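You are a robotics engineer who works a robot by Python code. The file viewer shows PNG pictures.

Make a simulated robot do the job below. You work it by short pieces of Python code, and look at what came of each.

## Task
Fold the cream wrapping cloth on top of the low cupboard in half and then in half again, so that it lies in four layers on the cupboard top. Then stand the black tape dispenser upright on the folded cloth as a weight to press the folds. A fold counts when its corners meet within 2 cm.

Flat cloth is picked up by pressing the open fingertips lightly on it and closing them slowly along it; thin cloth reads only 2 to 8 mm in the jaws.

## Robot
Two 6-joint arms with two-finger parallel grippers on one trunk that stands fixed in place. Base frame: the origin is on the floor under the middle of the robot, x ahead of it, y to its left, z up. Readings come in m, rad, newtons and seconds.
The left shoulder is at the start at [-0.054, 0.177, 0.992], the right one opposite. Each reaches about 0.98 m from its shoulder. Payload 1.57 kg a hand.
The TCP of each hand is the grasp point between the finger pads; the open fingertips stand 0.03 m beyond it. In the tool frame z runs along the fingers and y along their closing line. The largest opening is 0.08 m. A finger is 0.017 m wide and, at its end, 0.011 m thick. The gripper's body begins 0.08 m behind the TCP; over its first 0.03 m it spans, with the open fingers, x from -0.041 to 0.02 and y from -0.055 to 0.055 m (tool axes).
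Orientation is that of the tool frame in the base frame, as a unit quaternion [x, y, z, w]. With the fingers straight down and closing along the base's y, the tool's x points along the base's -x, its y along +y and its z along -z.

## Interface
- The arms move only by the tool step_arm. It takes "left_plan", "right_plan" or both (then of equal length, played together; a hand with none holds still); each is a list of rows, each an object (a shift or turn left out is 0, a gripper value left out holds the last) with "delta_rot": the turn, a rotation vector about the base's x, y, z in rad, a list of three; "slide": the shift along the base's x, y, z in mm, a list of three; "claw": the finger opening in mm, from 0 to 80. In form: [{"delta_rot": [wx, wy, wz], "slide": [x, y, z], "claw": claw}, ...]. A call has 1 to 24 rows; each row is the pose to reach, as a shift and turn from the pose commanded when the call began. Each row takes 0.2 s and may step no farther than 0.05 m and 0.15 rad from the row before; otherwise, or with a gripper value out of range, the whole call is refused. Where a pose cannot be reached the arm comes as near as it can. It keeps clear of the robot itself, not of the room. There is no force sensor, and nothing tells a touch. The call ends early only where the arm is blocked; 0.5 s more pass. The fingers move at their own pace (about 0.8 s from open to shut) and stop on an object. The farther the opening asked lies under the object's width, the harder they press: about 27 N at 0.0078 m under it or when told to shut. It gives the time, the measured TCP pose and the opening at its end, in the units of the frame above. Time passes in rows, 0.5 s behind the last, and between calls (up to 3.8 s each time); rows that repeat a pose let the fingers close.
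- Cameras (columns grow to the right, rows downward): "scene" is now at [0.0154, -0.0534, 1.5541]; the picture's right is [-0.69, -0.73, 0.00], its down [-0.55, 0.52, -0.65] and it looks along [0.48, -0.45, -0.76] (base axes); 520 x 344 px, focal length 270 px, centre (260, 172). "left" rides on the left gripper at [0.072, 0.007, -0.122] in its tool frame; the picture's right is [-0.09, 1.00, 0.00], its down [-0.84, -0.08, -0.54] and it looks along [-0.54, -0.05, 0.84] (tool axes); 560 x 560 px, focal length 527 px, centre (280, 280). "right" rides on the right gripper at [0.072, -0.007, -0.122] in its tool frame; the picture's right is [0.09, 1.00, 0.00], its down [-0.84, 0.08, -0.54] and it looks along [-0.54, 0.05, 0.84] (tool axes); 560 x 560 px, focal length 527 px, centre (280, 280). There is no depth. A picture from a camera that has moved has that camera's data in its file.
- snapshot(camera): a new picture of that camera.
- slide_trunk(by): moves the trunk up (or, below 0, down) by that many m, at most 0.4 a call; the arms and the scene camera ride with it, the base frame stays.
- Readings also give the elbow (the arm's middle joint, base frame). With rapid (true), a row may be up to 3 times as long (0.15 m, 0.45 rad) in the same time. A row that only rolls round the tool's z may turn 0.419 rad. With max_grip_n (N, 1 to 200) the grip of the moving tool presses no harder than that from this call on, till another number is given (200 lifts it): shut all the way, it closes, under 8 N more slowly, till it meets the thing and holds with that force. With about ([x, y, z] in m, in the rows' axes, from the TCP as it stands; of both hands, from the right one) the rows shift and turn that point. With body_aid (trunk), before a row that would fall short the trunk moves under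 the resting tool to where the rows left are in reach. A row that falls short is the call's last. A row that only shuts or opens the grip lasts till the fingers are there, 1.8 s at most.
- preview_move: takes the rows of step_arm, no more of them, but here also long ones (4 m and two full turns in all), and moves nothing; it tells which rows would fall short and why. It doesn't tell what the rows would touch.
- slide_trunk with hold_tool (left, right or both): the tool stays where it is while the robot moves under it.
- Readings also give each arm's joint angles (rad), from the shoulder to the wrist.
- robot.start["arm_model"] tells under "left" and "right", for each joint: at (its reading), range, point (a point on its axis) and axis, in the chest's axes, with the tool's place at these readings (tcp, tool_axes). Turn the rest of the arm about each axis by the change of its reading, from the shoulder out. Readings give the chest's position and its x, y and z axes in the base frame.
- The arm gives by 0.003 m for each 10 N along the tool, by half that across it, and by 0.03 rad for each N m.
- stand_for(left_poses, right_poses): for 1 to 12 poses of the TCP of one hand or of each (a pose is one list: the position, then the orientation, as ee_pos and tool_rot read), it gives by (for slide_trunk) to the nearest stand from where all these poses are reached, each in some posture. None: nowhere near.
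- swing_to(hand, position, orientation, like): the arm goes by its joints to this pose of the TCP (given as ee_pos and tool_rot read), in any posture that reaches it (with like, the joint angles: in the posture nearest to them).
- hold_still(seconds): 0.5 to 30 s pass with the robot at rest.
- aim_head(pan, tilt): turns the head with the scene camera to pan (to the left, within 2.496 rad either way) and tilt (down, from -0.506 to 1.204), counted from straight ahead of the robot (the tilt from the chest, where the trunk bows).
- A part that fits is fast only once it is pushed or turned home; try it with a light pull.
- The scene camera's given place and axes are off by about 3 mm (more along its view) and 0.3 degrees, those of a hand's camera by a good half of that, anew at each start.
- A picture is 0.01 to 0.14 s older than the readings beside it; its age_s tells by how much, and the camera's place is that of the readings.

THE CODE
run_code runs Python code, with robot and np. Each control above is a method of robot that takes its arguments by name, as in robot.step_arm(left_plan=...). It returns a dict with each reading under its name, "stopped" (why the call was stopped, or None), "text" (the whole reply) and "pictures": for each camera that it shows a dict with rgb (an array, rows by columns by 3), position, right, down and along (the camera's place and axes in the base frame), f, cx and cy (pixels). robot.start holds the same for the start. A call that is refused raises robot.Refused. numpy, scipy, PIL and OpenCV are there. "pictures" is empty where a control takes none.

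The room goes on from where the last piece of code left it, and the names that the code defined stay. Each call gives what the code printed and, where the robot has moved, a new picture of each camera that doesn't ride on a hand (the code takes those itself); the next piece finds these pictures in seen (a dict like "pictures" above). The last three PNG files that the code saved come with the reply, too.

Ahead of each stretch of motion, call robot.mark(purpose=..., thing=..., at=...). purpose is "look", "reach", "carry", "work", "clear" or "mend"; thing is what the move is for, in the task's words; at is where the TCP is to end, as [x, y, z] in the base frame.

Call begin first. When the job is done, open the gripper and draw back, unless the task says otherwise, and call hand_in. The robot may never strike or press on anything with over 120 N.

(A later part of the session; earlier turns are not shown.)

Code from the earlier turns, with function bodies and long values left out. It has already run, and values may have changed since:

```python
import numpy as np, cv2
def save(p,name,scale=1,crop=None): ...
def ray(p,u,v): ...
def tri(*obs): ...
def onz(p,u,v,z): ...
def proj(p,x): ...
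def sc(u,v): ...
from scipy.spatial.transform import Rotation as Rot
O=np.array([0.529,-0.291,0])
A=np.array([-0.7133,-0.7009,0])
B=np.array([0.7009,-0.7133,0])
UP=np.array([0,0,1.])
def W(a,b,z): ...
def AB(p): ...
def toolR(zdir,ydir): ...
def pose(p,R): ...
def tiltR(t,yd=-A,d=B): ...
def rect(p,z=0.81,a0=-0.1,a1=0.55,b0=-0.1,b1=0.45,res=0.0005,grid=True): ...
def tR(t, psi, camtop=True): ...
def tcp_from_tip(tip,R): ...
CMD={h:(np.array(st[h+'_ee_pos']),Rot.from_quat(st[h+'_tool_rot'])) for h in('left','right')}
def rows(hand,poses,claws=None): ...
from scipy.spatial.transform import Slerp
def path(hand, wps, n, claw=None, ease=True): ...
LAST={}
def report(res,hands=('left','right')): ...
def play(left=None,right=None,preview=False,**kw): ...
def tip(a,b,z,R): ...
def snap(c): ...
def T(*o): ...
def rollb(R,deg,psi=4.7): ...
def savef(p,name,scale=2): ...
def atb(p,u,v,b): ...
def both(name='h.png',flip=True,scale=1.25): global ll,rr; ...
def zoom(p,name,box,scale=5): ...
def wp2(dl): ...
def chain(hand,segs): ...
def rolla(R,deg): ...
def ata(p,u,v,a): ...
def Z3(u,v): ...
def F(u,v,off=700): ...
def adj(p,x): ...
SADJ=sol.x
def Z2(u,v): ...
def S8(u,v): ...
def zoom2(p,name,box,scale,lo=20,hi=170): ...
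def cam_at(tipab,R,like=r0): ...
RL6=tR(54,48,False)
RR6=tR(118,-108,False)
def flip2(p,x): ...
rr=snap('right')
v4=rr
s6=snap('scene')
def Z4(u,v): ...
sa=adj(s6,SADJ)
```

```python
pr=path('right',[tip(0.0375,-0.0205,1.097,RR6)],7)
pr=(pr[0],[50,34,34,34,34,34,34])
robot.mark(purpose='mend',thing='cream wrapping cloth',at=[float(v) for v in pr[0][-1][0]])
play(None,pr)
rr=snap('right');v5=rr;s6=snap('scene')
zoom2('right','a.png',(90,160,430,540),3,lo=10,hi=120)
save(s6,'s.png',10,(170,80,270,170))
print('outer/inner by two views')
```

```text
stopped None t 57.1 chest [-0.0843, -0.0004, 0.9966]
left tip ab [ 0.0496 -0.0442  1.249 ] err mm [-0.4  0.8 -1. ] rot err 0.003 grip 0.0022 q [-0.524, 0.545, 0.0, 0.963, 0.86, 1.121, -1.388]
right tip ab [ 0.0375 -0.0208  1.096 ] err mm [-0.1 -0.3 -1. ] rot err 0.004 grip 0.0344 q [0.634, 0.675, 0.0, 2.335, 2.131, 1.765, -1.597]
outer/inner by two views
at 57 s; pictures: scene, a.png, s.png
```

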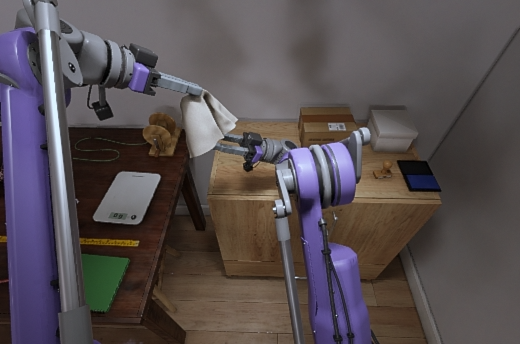

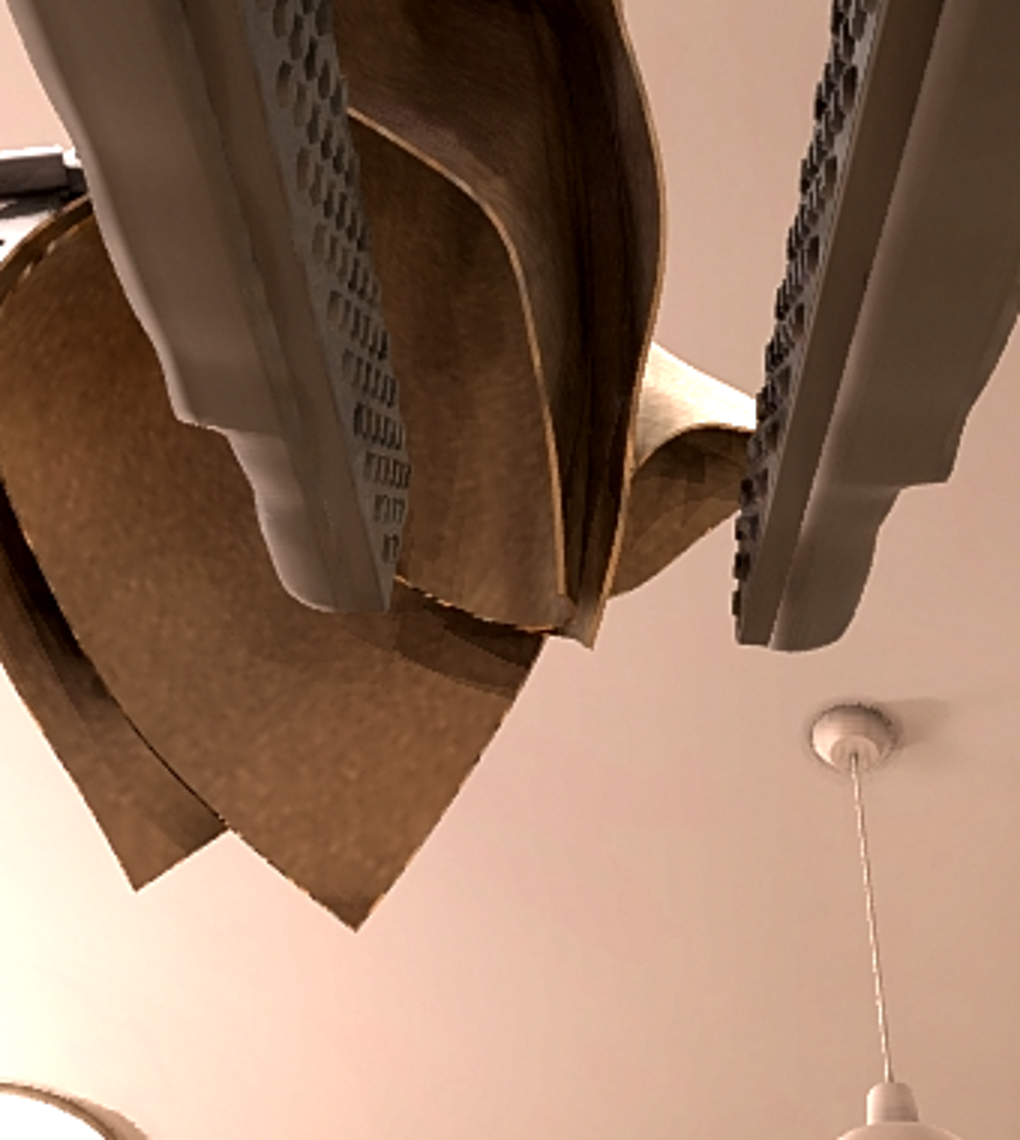

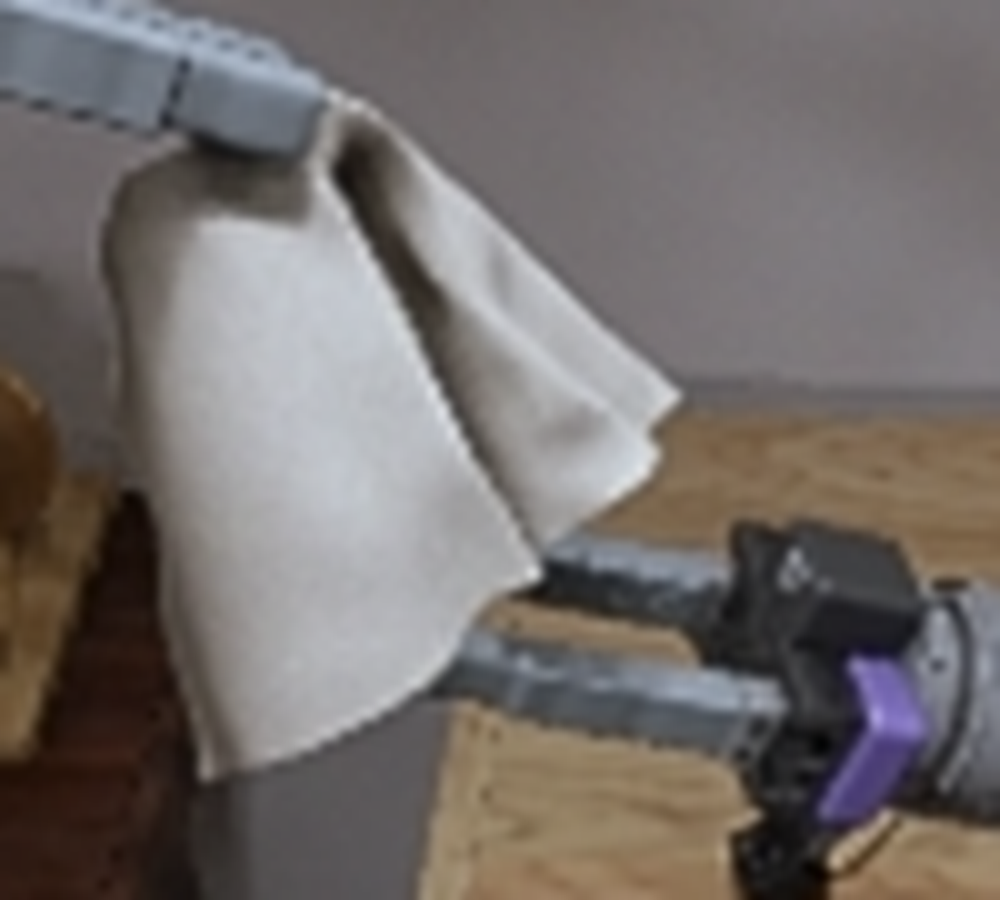

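```python
def Z5(u,v): return 560-(90+u/3),560-(160+v/3)
res=LAST['r'];P=np.array(res['right_ee_pos']);R=Rot.from_quat(res['right_tool_rot'])
for nm,a,b in(('outer',(760,1085),(566,597)),('inner',(803,1140),(592,648)),('bend',(690,670),(490,213)),('near i',(567,1422),(355,932)),('near o',(327,1375),(135,891))):
    x,e=tri((v4,*Z4(*a)),(v5,*Z5(*b)));print(nm,AB(x).round(4),e,'tool mm from tip',((R.inv().apply(x-P)-[0,0,0.03])*1000).round(1))
```

```text
outer [ 0.0336 -0.0226  1.0928] [0.0015, 0.0015] tool mm from tip [4.8 0.5 2.2]
inner [ 0.0288 -0.02    1.0896] [0.0008, 0.0008] tool mm from tip [ 9.4 -3.4  4. ]
bend [ 0.0674 -0.0233  1.1177] [0.001, 0.001] tool mm from tip [-32.1  11.8 -14.2]
near i [-4.0000e-04 -5.4500e-02  1.0835e+00] [0.0002, 0.0002] tool mm from tip [33.  20.2 35. ]
near o [ 0.0071 -0.08    1.087 ] [0.0001, 0.0001] tool mm from tip [30.3 46.8 37.4]
at 57 s; pictures: none, as the robot has not moved
```

```python
pr=chain('right',[([tip(0.032,-0.022,1.1075,RR6)],4,18),([tip(0.032,-0.022,1.1076,RR6)],4,0)])
robot.mark(purpose='mend',thing='cream wrapping cloth',at=[float(v) for v in pr[0][-1][0]])
play(None,pr)
rr=snap('right');s6=snap('scene')
zoom2('right','a.png',(90,160,430,540),3,lo=10,hi=120)
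zoom2('right','b.png',(220,280,340,420),8,lo=10,hi=120)
```

```text
stopped None t 64.1 chest [-0.0843, -0.0004, 0.9966]
left tip ab [ 0.0497 -0.0442  1.2491] err mm [-0.3  0.7 -0.9] rot err 0.003 grip 0.0022 q [-0.524, 0.545, 0.0, 0.963, 0.86, 1.121, -1.388]
right tip ab [ 0.0308 -0.0238  1.1062] err mm [-1.2 -1.8 -1.4] rot err 0.004 grip 0.0021 q [0.625, 0.646, 0.0, 2.311, 2.131, 1.758, -1.602]
at 65 s; pictures: scene, a.png, b.png
```

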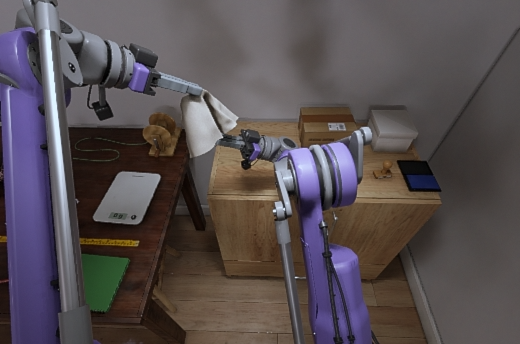

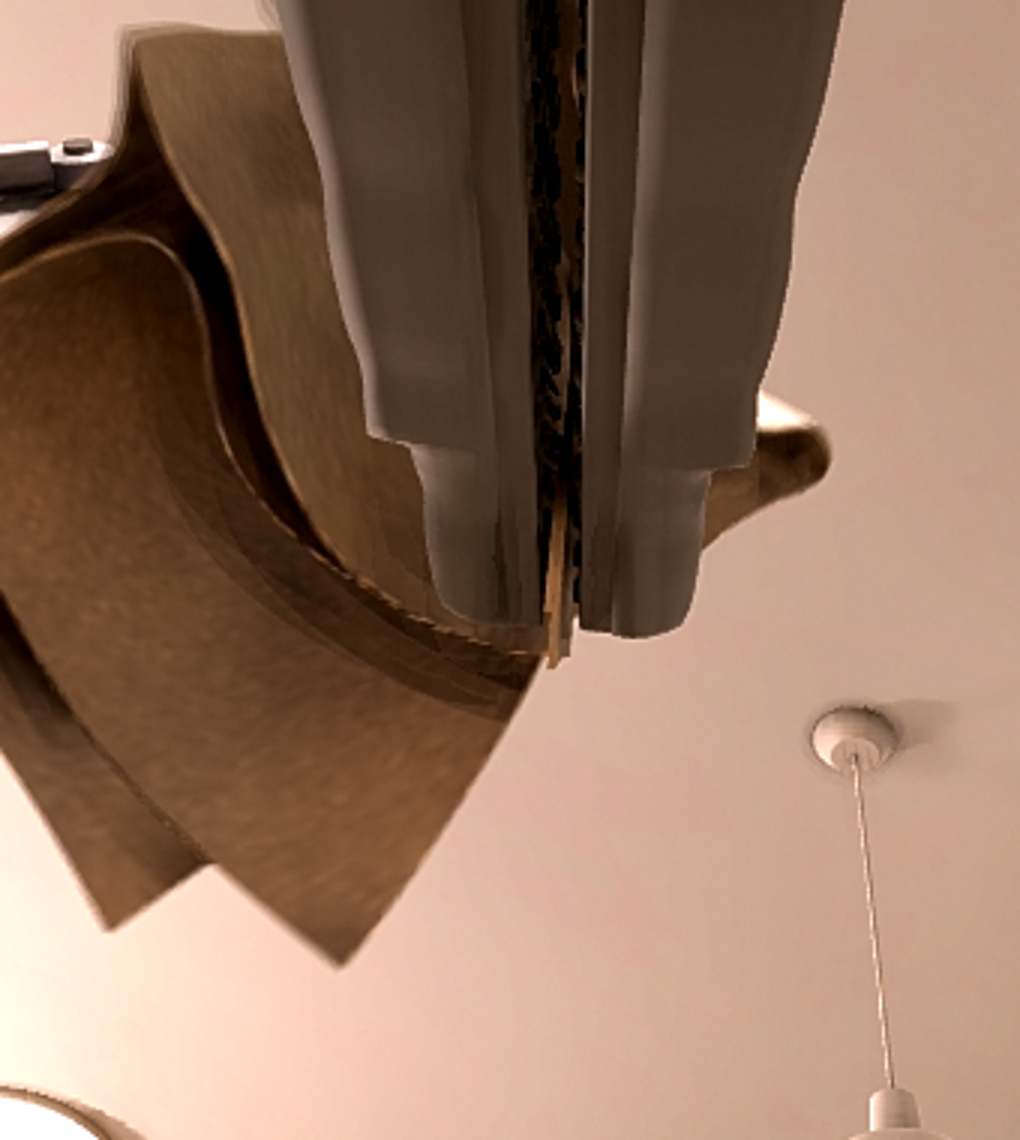

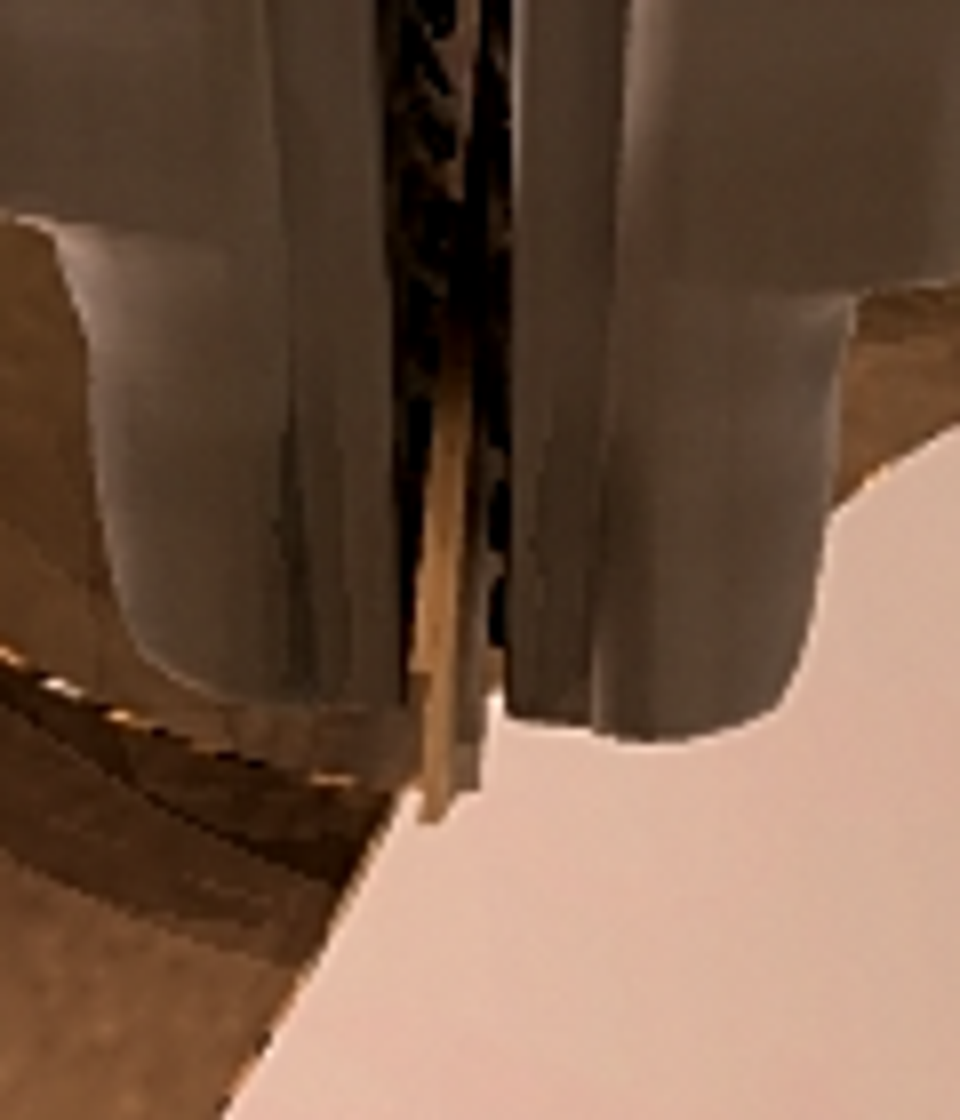

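```python
def hd(psi): return np.cos(np.radians(psi))*B+np.sin(np.radians(psi))*A
def zxR(z,x):
    z=np.array(z,float);z/=np.linalg.norm(z);x=np.array(x,float);x=x-z*(x@z);x/=np.linalg.norm(x)
    return Rot.from_matrix(np.c_[x,np.cross(z,x),z])
def fR(t,psi,side,splay=0):
    # fingers tilted t toward heading psi, closing line in the tilt plane, camera to the right (side=+1) or left (-1); splay turns the fingers away from the camera side
    z=-UP*np.cos(np.radians(t))+hd(psi)*np.sin(np.radians(t));x=side*hd(psi+90);s_=np.radians(splay)
    return zxR(z*np.cos(s_)-x*np.sin(s_),x*np.cos(s_)+z*np.sin(s_))
RR7=fR(25,-42,+1);RL7=tR(54,46,False)
n=22
PR,_=path('right',[tip(0.11,0.03,1.10,Slerp([0,1],Rot.concatenate([RR6,RR7]))(0.5)),tip(0.19,0.09,1.10,RR7)],n)
def tipof(pose_): return pose_[0]+pose_[1].apply([0,0,0.03])
d0=tipof(CMD['left'])-tipof(CMD['right']);l0_=np.linalg.norm(d0);d0/=l0_
d1=hd(-125)*np.cos(np.radians(18))-UP*np.sin(np.radians(18))
ax=np.cross(d0,d1);ang=np.arccos(d0@d1);ax/=np.linalg.norm(ax)
PL=[]
for i in range(n):
    u=(i+1)/n;u=0.5*u+0.5*(3*u*u-2*u**3)
    d=Rot.from_rotvec(ax*ang*u).apply(d0)*(l0_+(0.132-l0_)*min(1,3*u))
    R=Slerp([0,1],Rot.concatenate([RL6,RL7]))(u)
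    PL.append((tcp_from_tip(tipof(PR[i])+d,R),R))
print(l0_,[AB(tipof(p)).round(3) for p in PL[::4]+PL[-1:]])
t1=robot.preview_move(left_plan=rows('left',PL),right_plan=rows('right',PR))['text'];print(t1)
print([AB(p+R.apply([0,0,-0.222])).round(3) for p,R in PR[::4]])
```

```text
0.14536440148158705 [array([ 0.048, -0.047,  1.249]), array([ 0.04 , -0.054,  1.233]), array([ 0.036, -0.054,  1.198]), array([ 0.04 , -0.041,  1.15 ]), array([ 0.059, -0.015,  1.1  ]), array([0.083, 0.013, 1.065]), array([0.087, 0.018, 1.059])]
every row is in reach
[array([0.252, 0.052, 1.   ]), array([0.296, 0.074, 1.069]), array([0.327, 0.084, 1.163]), array([0.326, 0.07 , 1.252]), array([0.298, 0.042, 1.308]), array([0.267, 0.015, 1.327])]
at 65 s; pictures: scene
```

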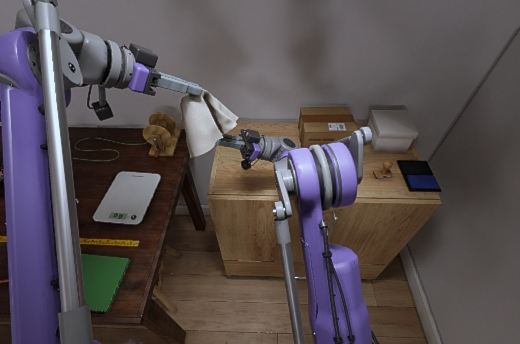

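```python
robot.mark(purpose='mend',thing='cream wrapping cloth',at=[float(v) for v in PR[-1][0]])
play((PL,None),(PR,None))
both();s6=snap('scene');save(s6,'s.png',5,(160,70,360,250))
```

```text
stopped None t 69.5 chest [-0.0842, -0.0004, 0.9966]
left tip ab [0.0865 0.019  1.0578] err mm [-0.6  0.9 -1.4] rot err 0.005 grip 0.0022 q [-0.593, 0.588, 0.0, 1.566, 0.827, 1.04, -1.314]
right tip ab [0.1904 0.0899 1.1003] err mm [ 0.4 -0.1  0.3] rot err 0.001 grip 0.002 q [0.712, 0.159, 0.0, 1.414, 0.384, 1.126, -2.307]
at 70 s; pictures: scene, h.png, s.png
```

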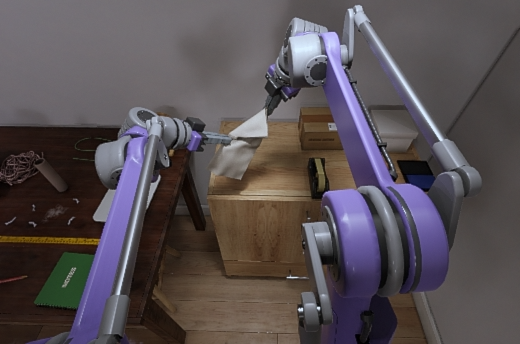

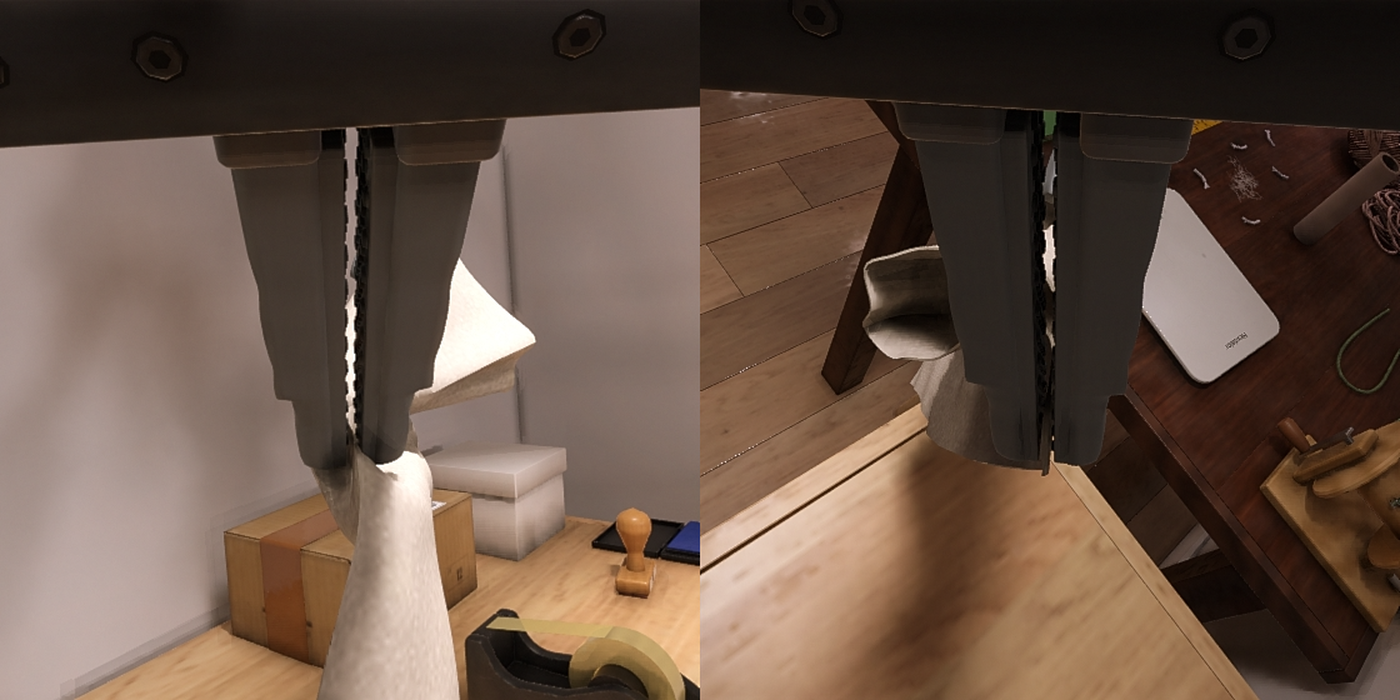

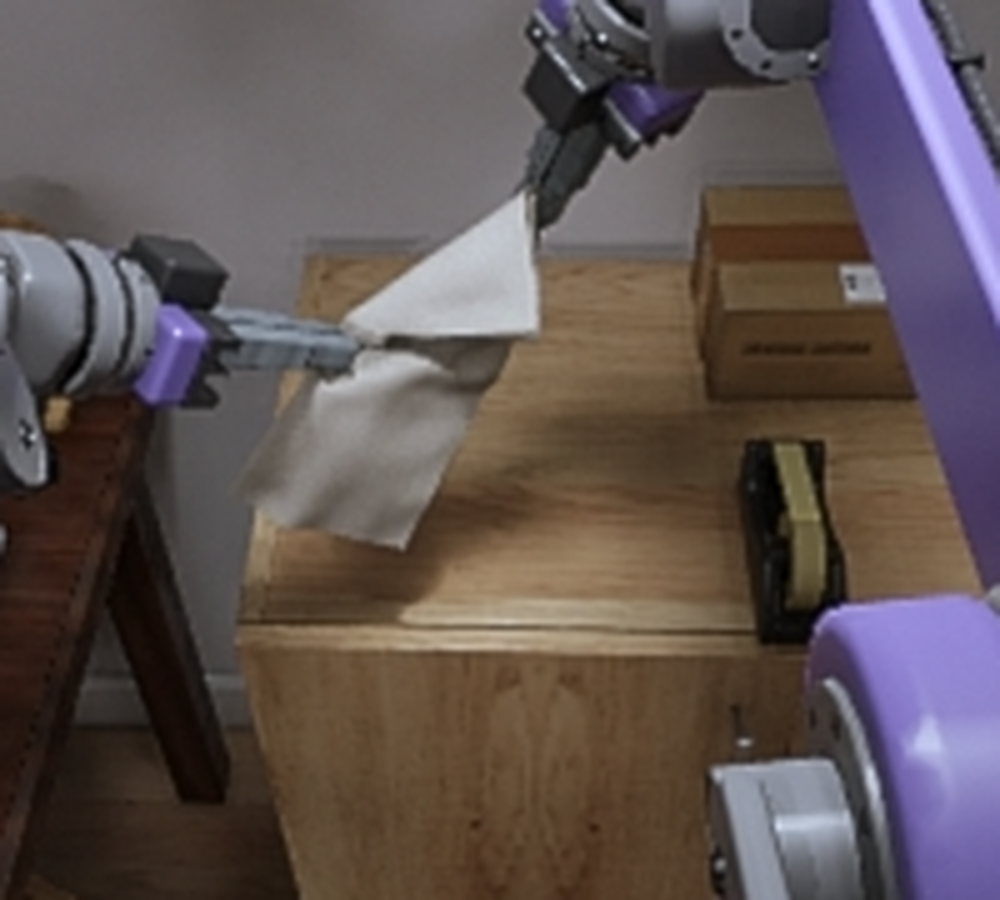

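```python
pl=chain('left',[([tip(0.10,0.028,1.02,RL7)],4,None),([tip(0.098,0.026,1.022,RL7)],3,40),([tip(0.055,-0.02,1.05,RL7)],6,60)])
pl=(pl[0],[None]*4+pl[1][4:])
robot.mark(purpose='mend',thing='cream wrapping cloth',at=[float(v) for v in pl[0][-1][0]])
play(pl,None)
both();s6=snap('scene');save(s6,'s.png',8,(200,85,330,215))
```

```text
stopped None t 73.2 chest [-0.0844, -0.0003, 0.9965]
left tip ab [ 0.0555 -0.0202  1.0509] err mm [ 0.5 -0.2  0.9] rot err 0.002 grip 0.0597 q [-0.525, 0.492, 0.0, 1.649, 0.85, 1.091, -1.361]
right tip ab [0.1905 0.0894 1.1001] err mm [ 0.4 -0.6  0.1] rot err 0.001 grip 0.002 q [0.712, 0.157, 0.0, 1.415, 0.384, 1.127, -2.307]
at 74 s; pictures: scene, h.png, s.png
```

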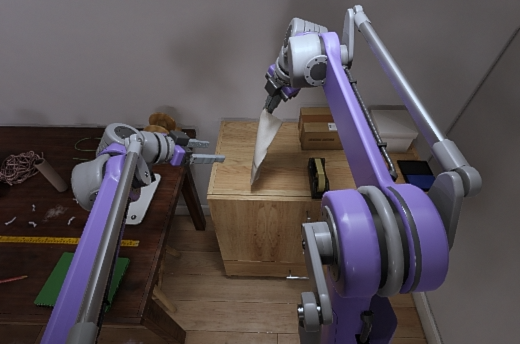

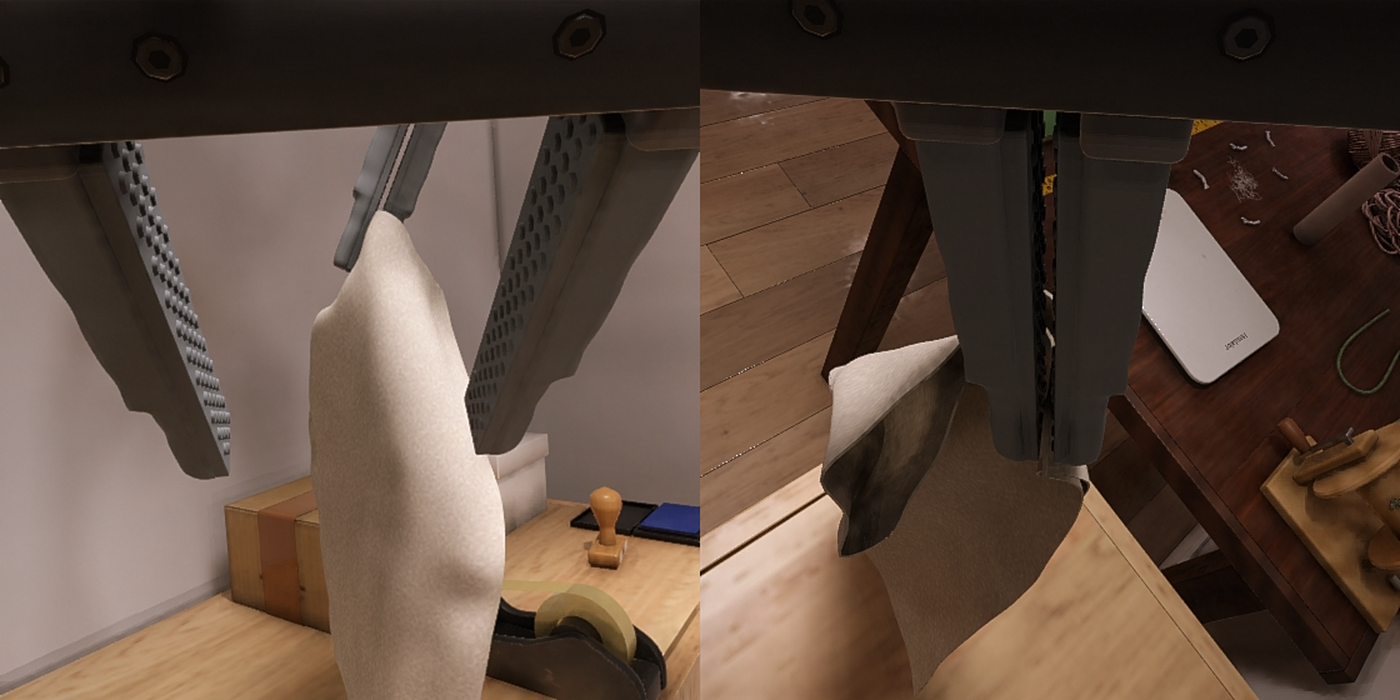

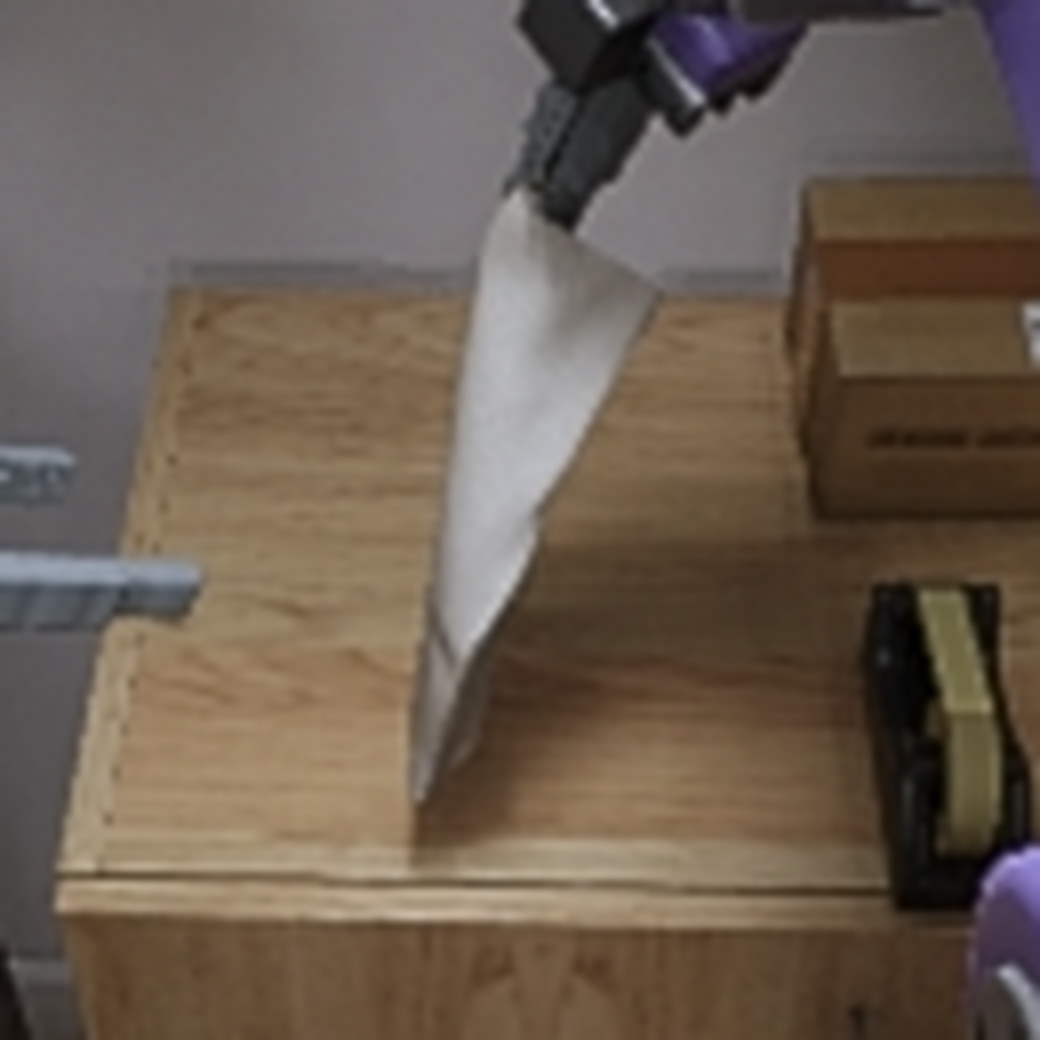

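```python
sa=adj(s6,SADJ);v6=rr
def S8(u,v): return 200+u/8,85+v/8
def F(u,v,off=700): return 560-(u-off)/1.25,560-v/1.25
for uv in((843,553),(823,480),(830,372),(905,520)):
    print(uv,T((rr,*F(*uv)),(sa,*S8(660,290))))
zoom2('right','a.png',(70,230,340,560),4,lo=10,hi=190)
print(AB(rr['position']))
```

```text
(843, 553) (array([0.2367, 0.0821, 1.0732]), [0.0014, 0.0014])
(823, 480) (array([0.235 , 0.0664, 1.0858]), [0.0008, 0.0008])
(830, 372) (array([0.2298, 0.0485, 1.1021]), [0.0037, 0.0037])
(905, 520) (array([0.2292, 0.0824, 1.077 ]), [0.0066, 0.0066])
[0.28097025 0.09474725 1.2405    ]
at 77 s; pictures: a.png
```

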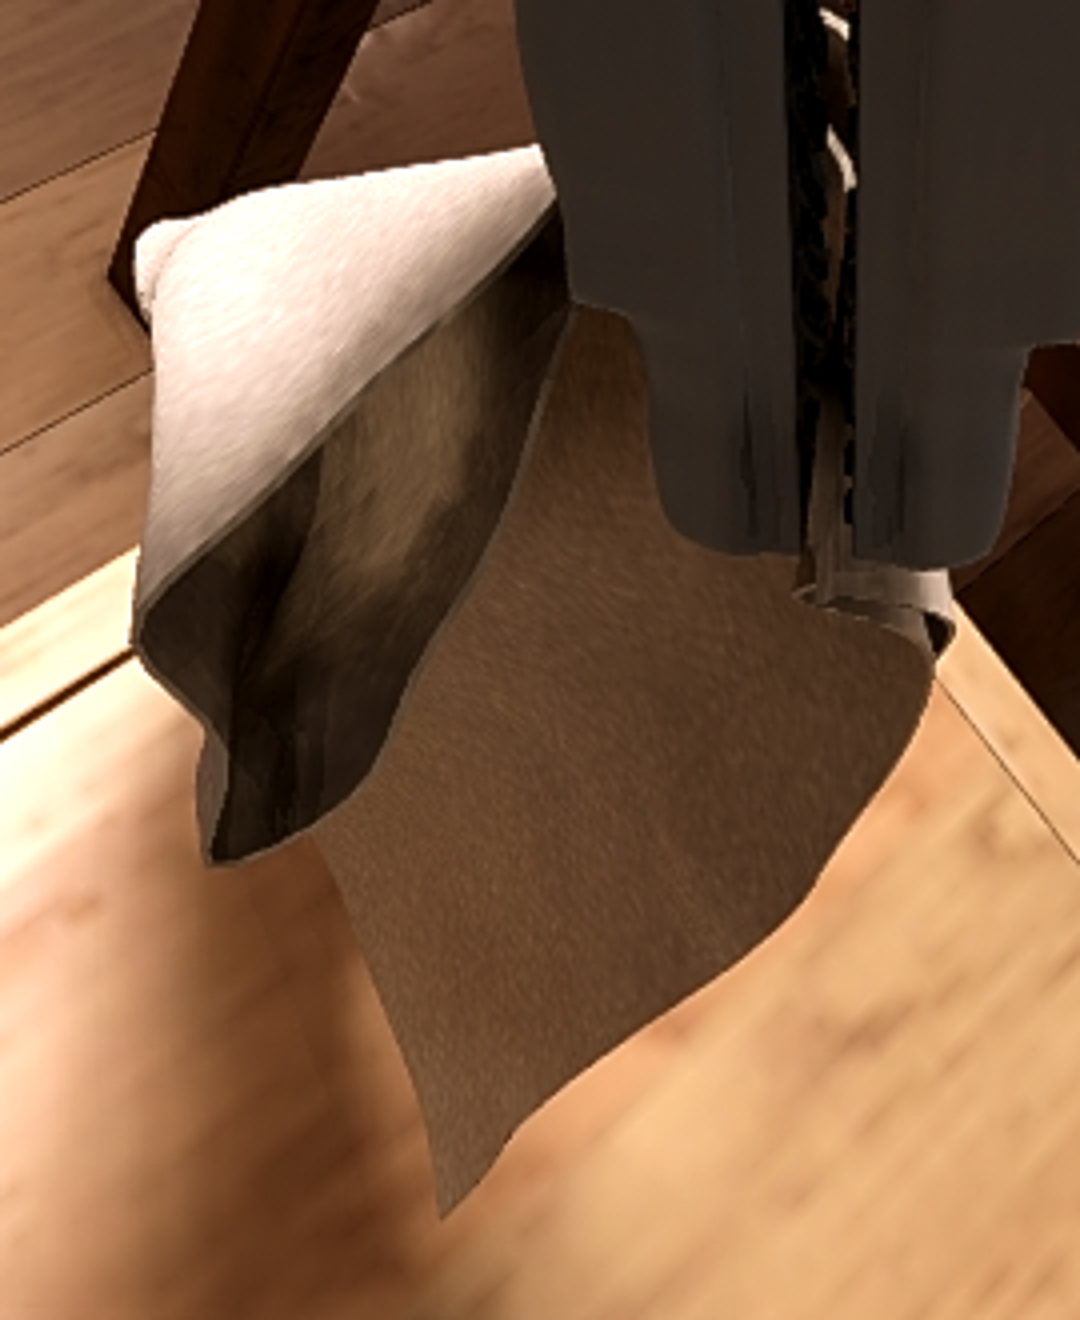

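```python
RR8=tR(0,-27,False);RL8=tR(66,22,False)
pr=path('right',[tip(0.18,0.07,1.10,RR8)],20)
pl=path('left',[tip(0.10,-0.05,1.08,RL8)],20,claw=44)
pl=(pl[0],[44.]*20)
t1=robot.preview_move(left_plan=rows('left',*pl),right_plan=rows('right',*pr))['text'];print(t1)
t2=robot.preview_move(left_plan=rows('left',[pl[0][-1],tip(0.14,0.04,1.045,RL8)]),right_plan=rows('right',[pr[0][-1]]*2))['text'];print(t2)
if t1.startswith('every') and t2.startswith('every'):
    robot.mark(purpose='mend',thing='cream wrapping cloth',at=[float(v) for v in pl[0][-1][0]])
    play(pl,pr)
    both();s6=snap('scene');save(s6,'s.png',8,(200,85,330,215))
    zoom2('right','a.png',(70,230,340,560),4,lo=10,hi=190)
```

```text
every row is in reach
every row is in reach
stopped None t 81.8 chest [-0.0842, -0.0005, 0.9966]
left tip ab [ 0.0993 -0.0485  1.0792] err mm [-0.7  1.5 -0.8] rot err 0.002 grip 0.044 q [-0.681, 0.178, 0.0, 1.878, 0.848, 0.565, -1.068]
right tip ab [0.1789 0.0702 1.0996] err mm [-1.1  0.2 -0.4] rot err 0.002 grip 0.0021 q [0.574, 0.41, 0.0, 1.216, 0.077, 1.452, -0.253]
at 82 s; pictures: scene, h.png, s.png, a.png
```

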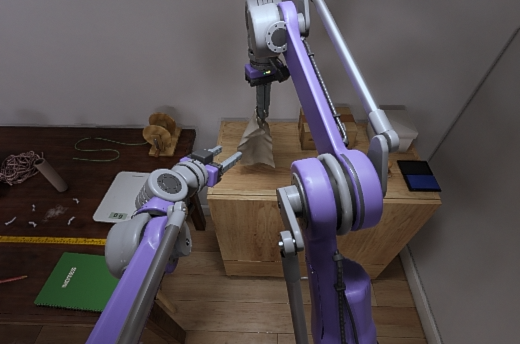

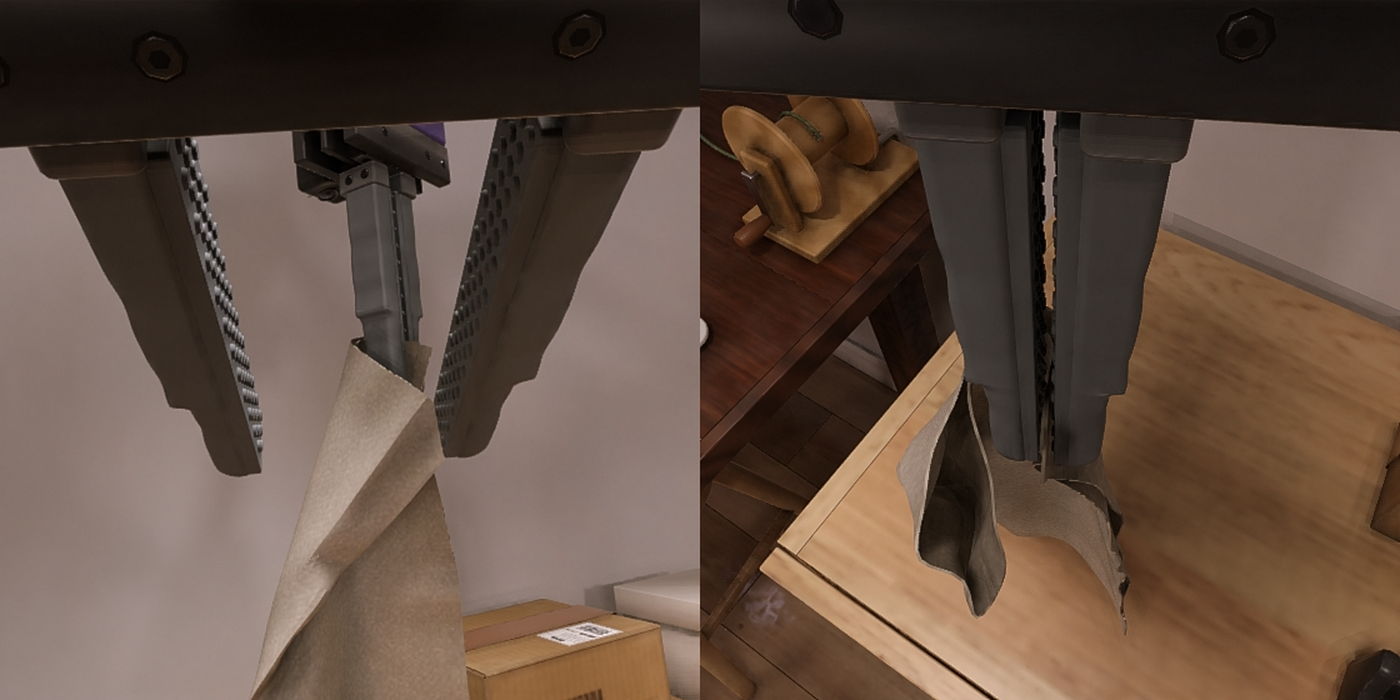

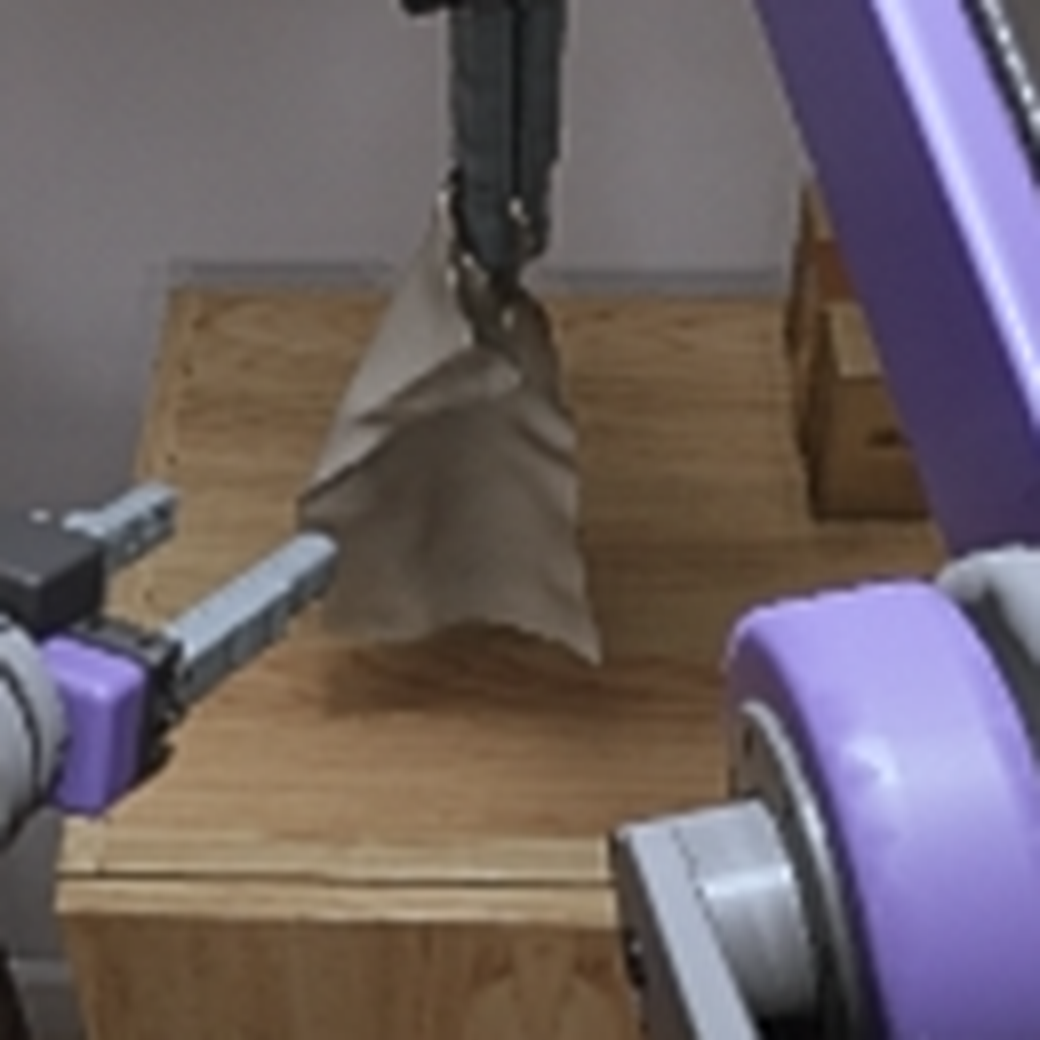

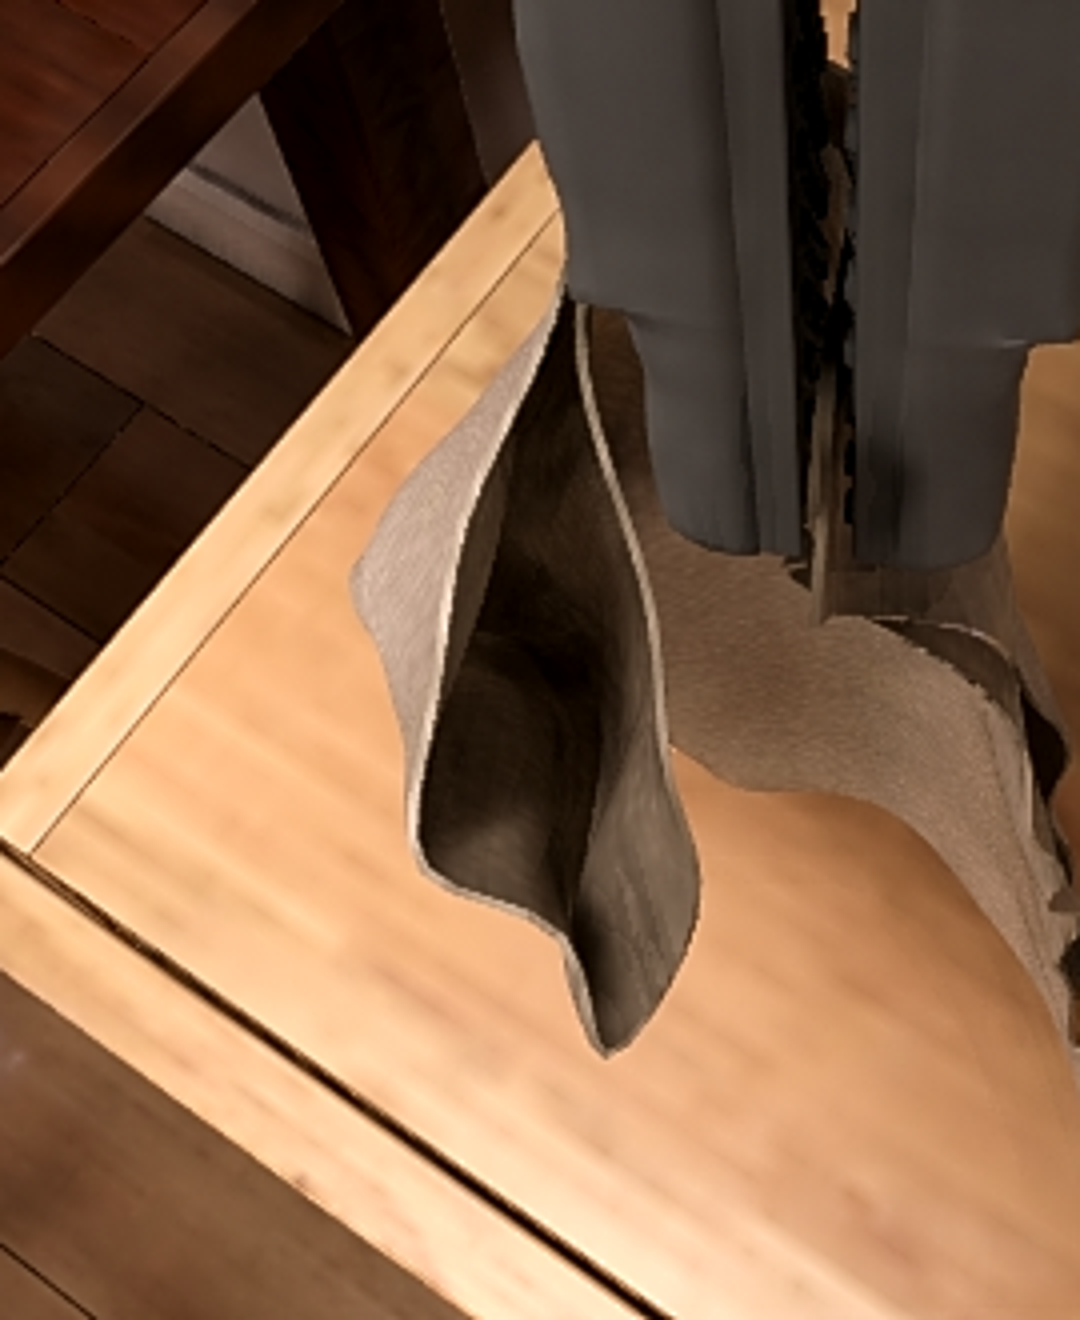

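```python
def ZR(u,v): return 560-(70+u/4),560-(230+v/4)
sa=adj(s6,SADJ)
zoom2('left','b.png',(220,250,390,500),5,lo=10,hi=220)
print('sharp',T((rr,*ZR(607,1055)),(ll,*F(444,460,0))),T((rr,*ZR(607,1055)),(sa,*S8(520,378))))
print('round',T((rr,*ZR(422,865)),(ll,*F(429,397,0))),T((rr,*ZR(422,865)),(sa,*S8(470,335))))
print('hairpin',T((rr,*ZR(565,285)),(ll,*F(352,342,0))))
print('crease low',T((ll,*F(340,573,0)),(sa,*S8(400,425))))
for nm,uv,z in(('valley',(562,935),1.075),('inner wall',(698,880),1.078),('inner wall2',(660,650),1.088),('outer wall',(445,620),1.097)): print(nm,AB(onz(rr,*ZR(*uv),z)).round(4))
```

```text
sharp (array([0.1803, 0.0297, 1.0693]), [0.0029, 0.0029]) (array([0.1859, 0.0269, 1.0793]), [0.0012, 0.0012])
round (array([0.1703, 0.0281, 1.096 ]), [0.0015, 0.0015]) (array([0.1696, 0.0286, 1.0959]), [0.0007, 0.0007])
hairpin (array([0.1585, 0.0635, 1.1239]), [0.0025, 0.0025])
crease low (array([0.142 , 0.0617, 1.0262]), [0.001, 0.001])
valley [0.1755 0.0331 1.075 ]
inner wall [0.183 0.042 1.078]
inner wall2 [0.172  0.0537 1.088 ]
outer wall [0.1591 0.0444 1.097 ]
at 82 s; pictures: b.png
```

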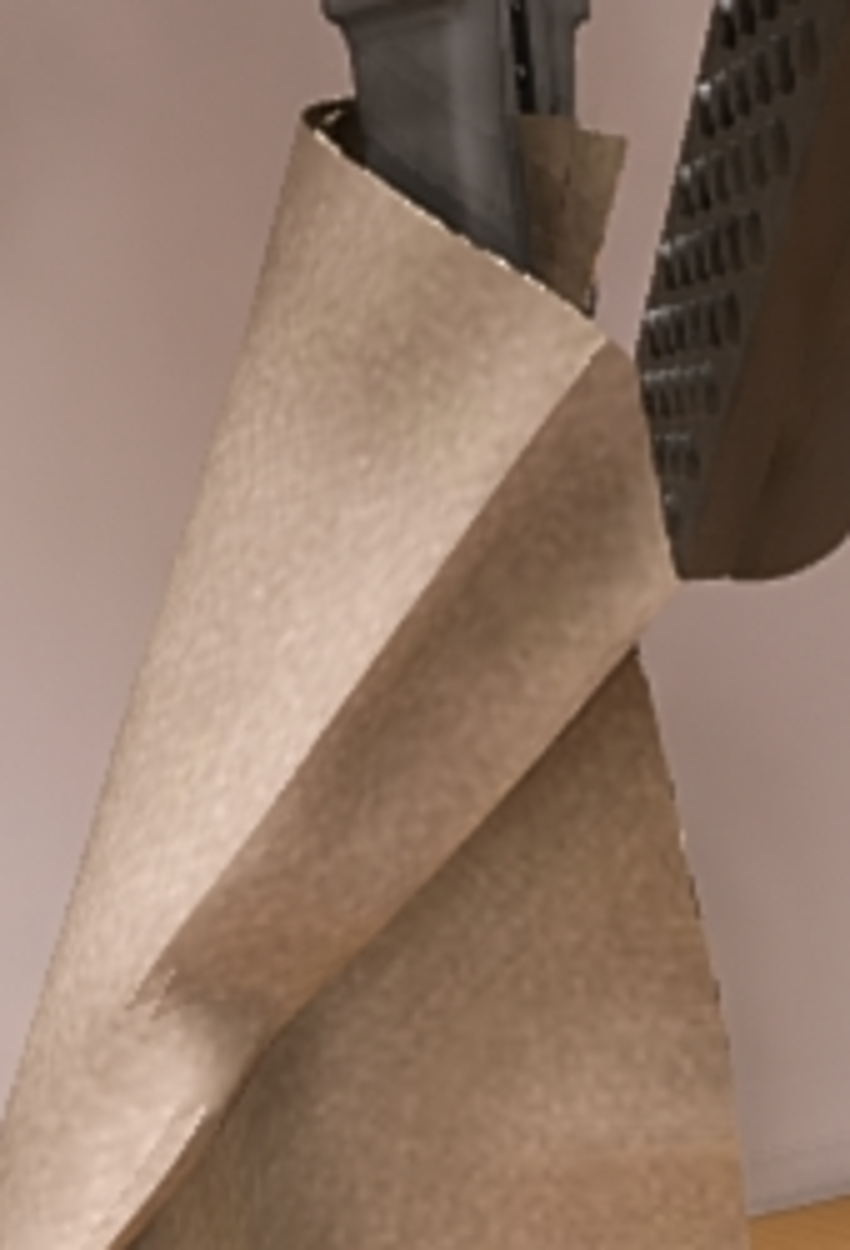

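```python
def V(v): return v[0]*A+v[1]*B+v[2]*UP
cdir=V([-0.45,0.44,-0.78]);e=V([0.32,-0.66,-0.67]);nin=np.cross(e,cdir);nin/=np.linalg.norm(nin)
Y=Rot.from_rotvec(-UP*np.radians(50));c0=W(0.179,0.070,1.0996)
sp=np.radians(35);z=cdir*np.cos(sp)-e*np.sin(sp);x=cdir*np.sin(sp)+e*np.cos(sp)
RL9=Y*zxR(z,x);RR9=Y*RR8
G=c0+Y.apply(W(0.164,0.046,1.072)-c0);print(AB(G),AB(O+RL9.apply([0,0,1])),AB(O+RL9.apply([0,1,0])),AB(O+RL9.apply([1,0,0])))
so=G-0.06*RL9.apply([0,0,1])
pr=path('right',[tip(0.18,0.07,1.10,RR9)],11)
pl=path('left',[(tcp_from_tip(so,RL9),RL9)],11);pl=(pl[0],[34.]*11)
t1=robot.preview_move(left_plan=rows('left',*pl),right_plan=rows('right',*pr))['text'];print(t1)
t2=robot.preview_move(left_plan=rows('left',[pl[0][-1],(tcp_from_tip(G,RL9),RL9)]),right_plan=rows('right',[pr[0][-1]]*2))['text'];print(t2)
if t1.startswith('every') and t2.startswith('every'):
    robot.mark(purpose='mend',thing='cream wrapping cloth',at=[float(v) for v in tcp_from_tip(G,RL9)])
    play(pl,pr)
    both();s6=snap('scene')
    zoom2('right','a.png',(70,230,340,560),4,lo=10,hi=190);zoom2('left','b.png',(180,230,400,500),4,lo=10,hi=220)
```

```text
[0.15098183 0.06606758 1.072     ] [ 0.22067141  0.93838121 -0.26607978] [-0.95043857  0.26817006  0.1575043 ] [-0.21915371 -0.21813579 -0.95099629]
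every row is in reach
every row is in reach
stopped None t 84.7 chest [-0.0843, -0.0004, 0.9965]
left tip ab [0.1385 0.01   1.0876] err mm [ 0.6  0.3 -0.2] rot err 0.009 grip 0.0342 q [-0.82, 0.309, 0.0, 1.937, 0.726, 0.267, -1.028]
right tip ab [0.179  0.0702 1.1   ] err mm [-0.9  0.2 -0. ] rot err 0.003 grip 0.0021 q [0.574, 0.412, 0.0, 1.215, 0.08, 1.452, 0.618]
at 85 s; pictures: scene, h.png, a.png, b.png
```

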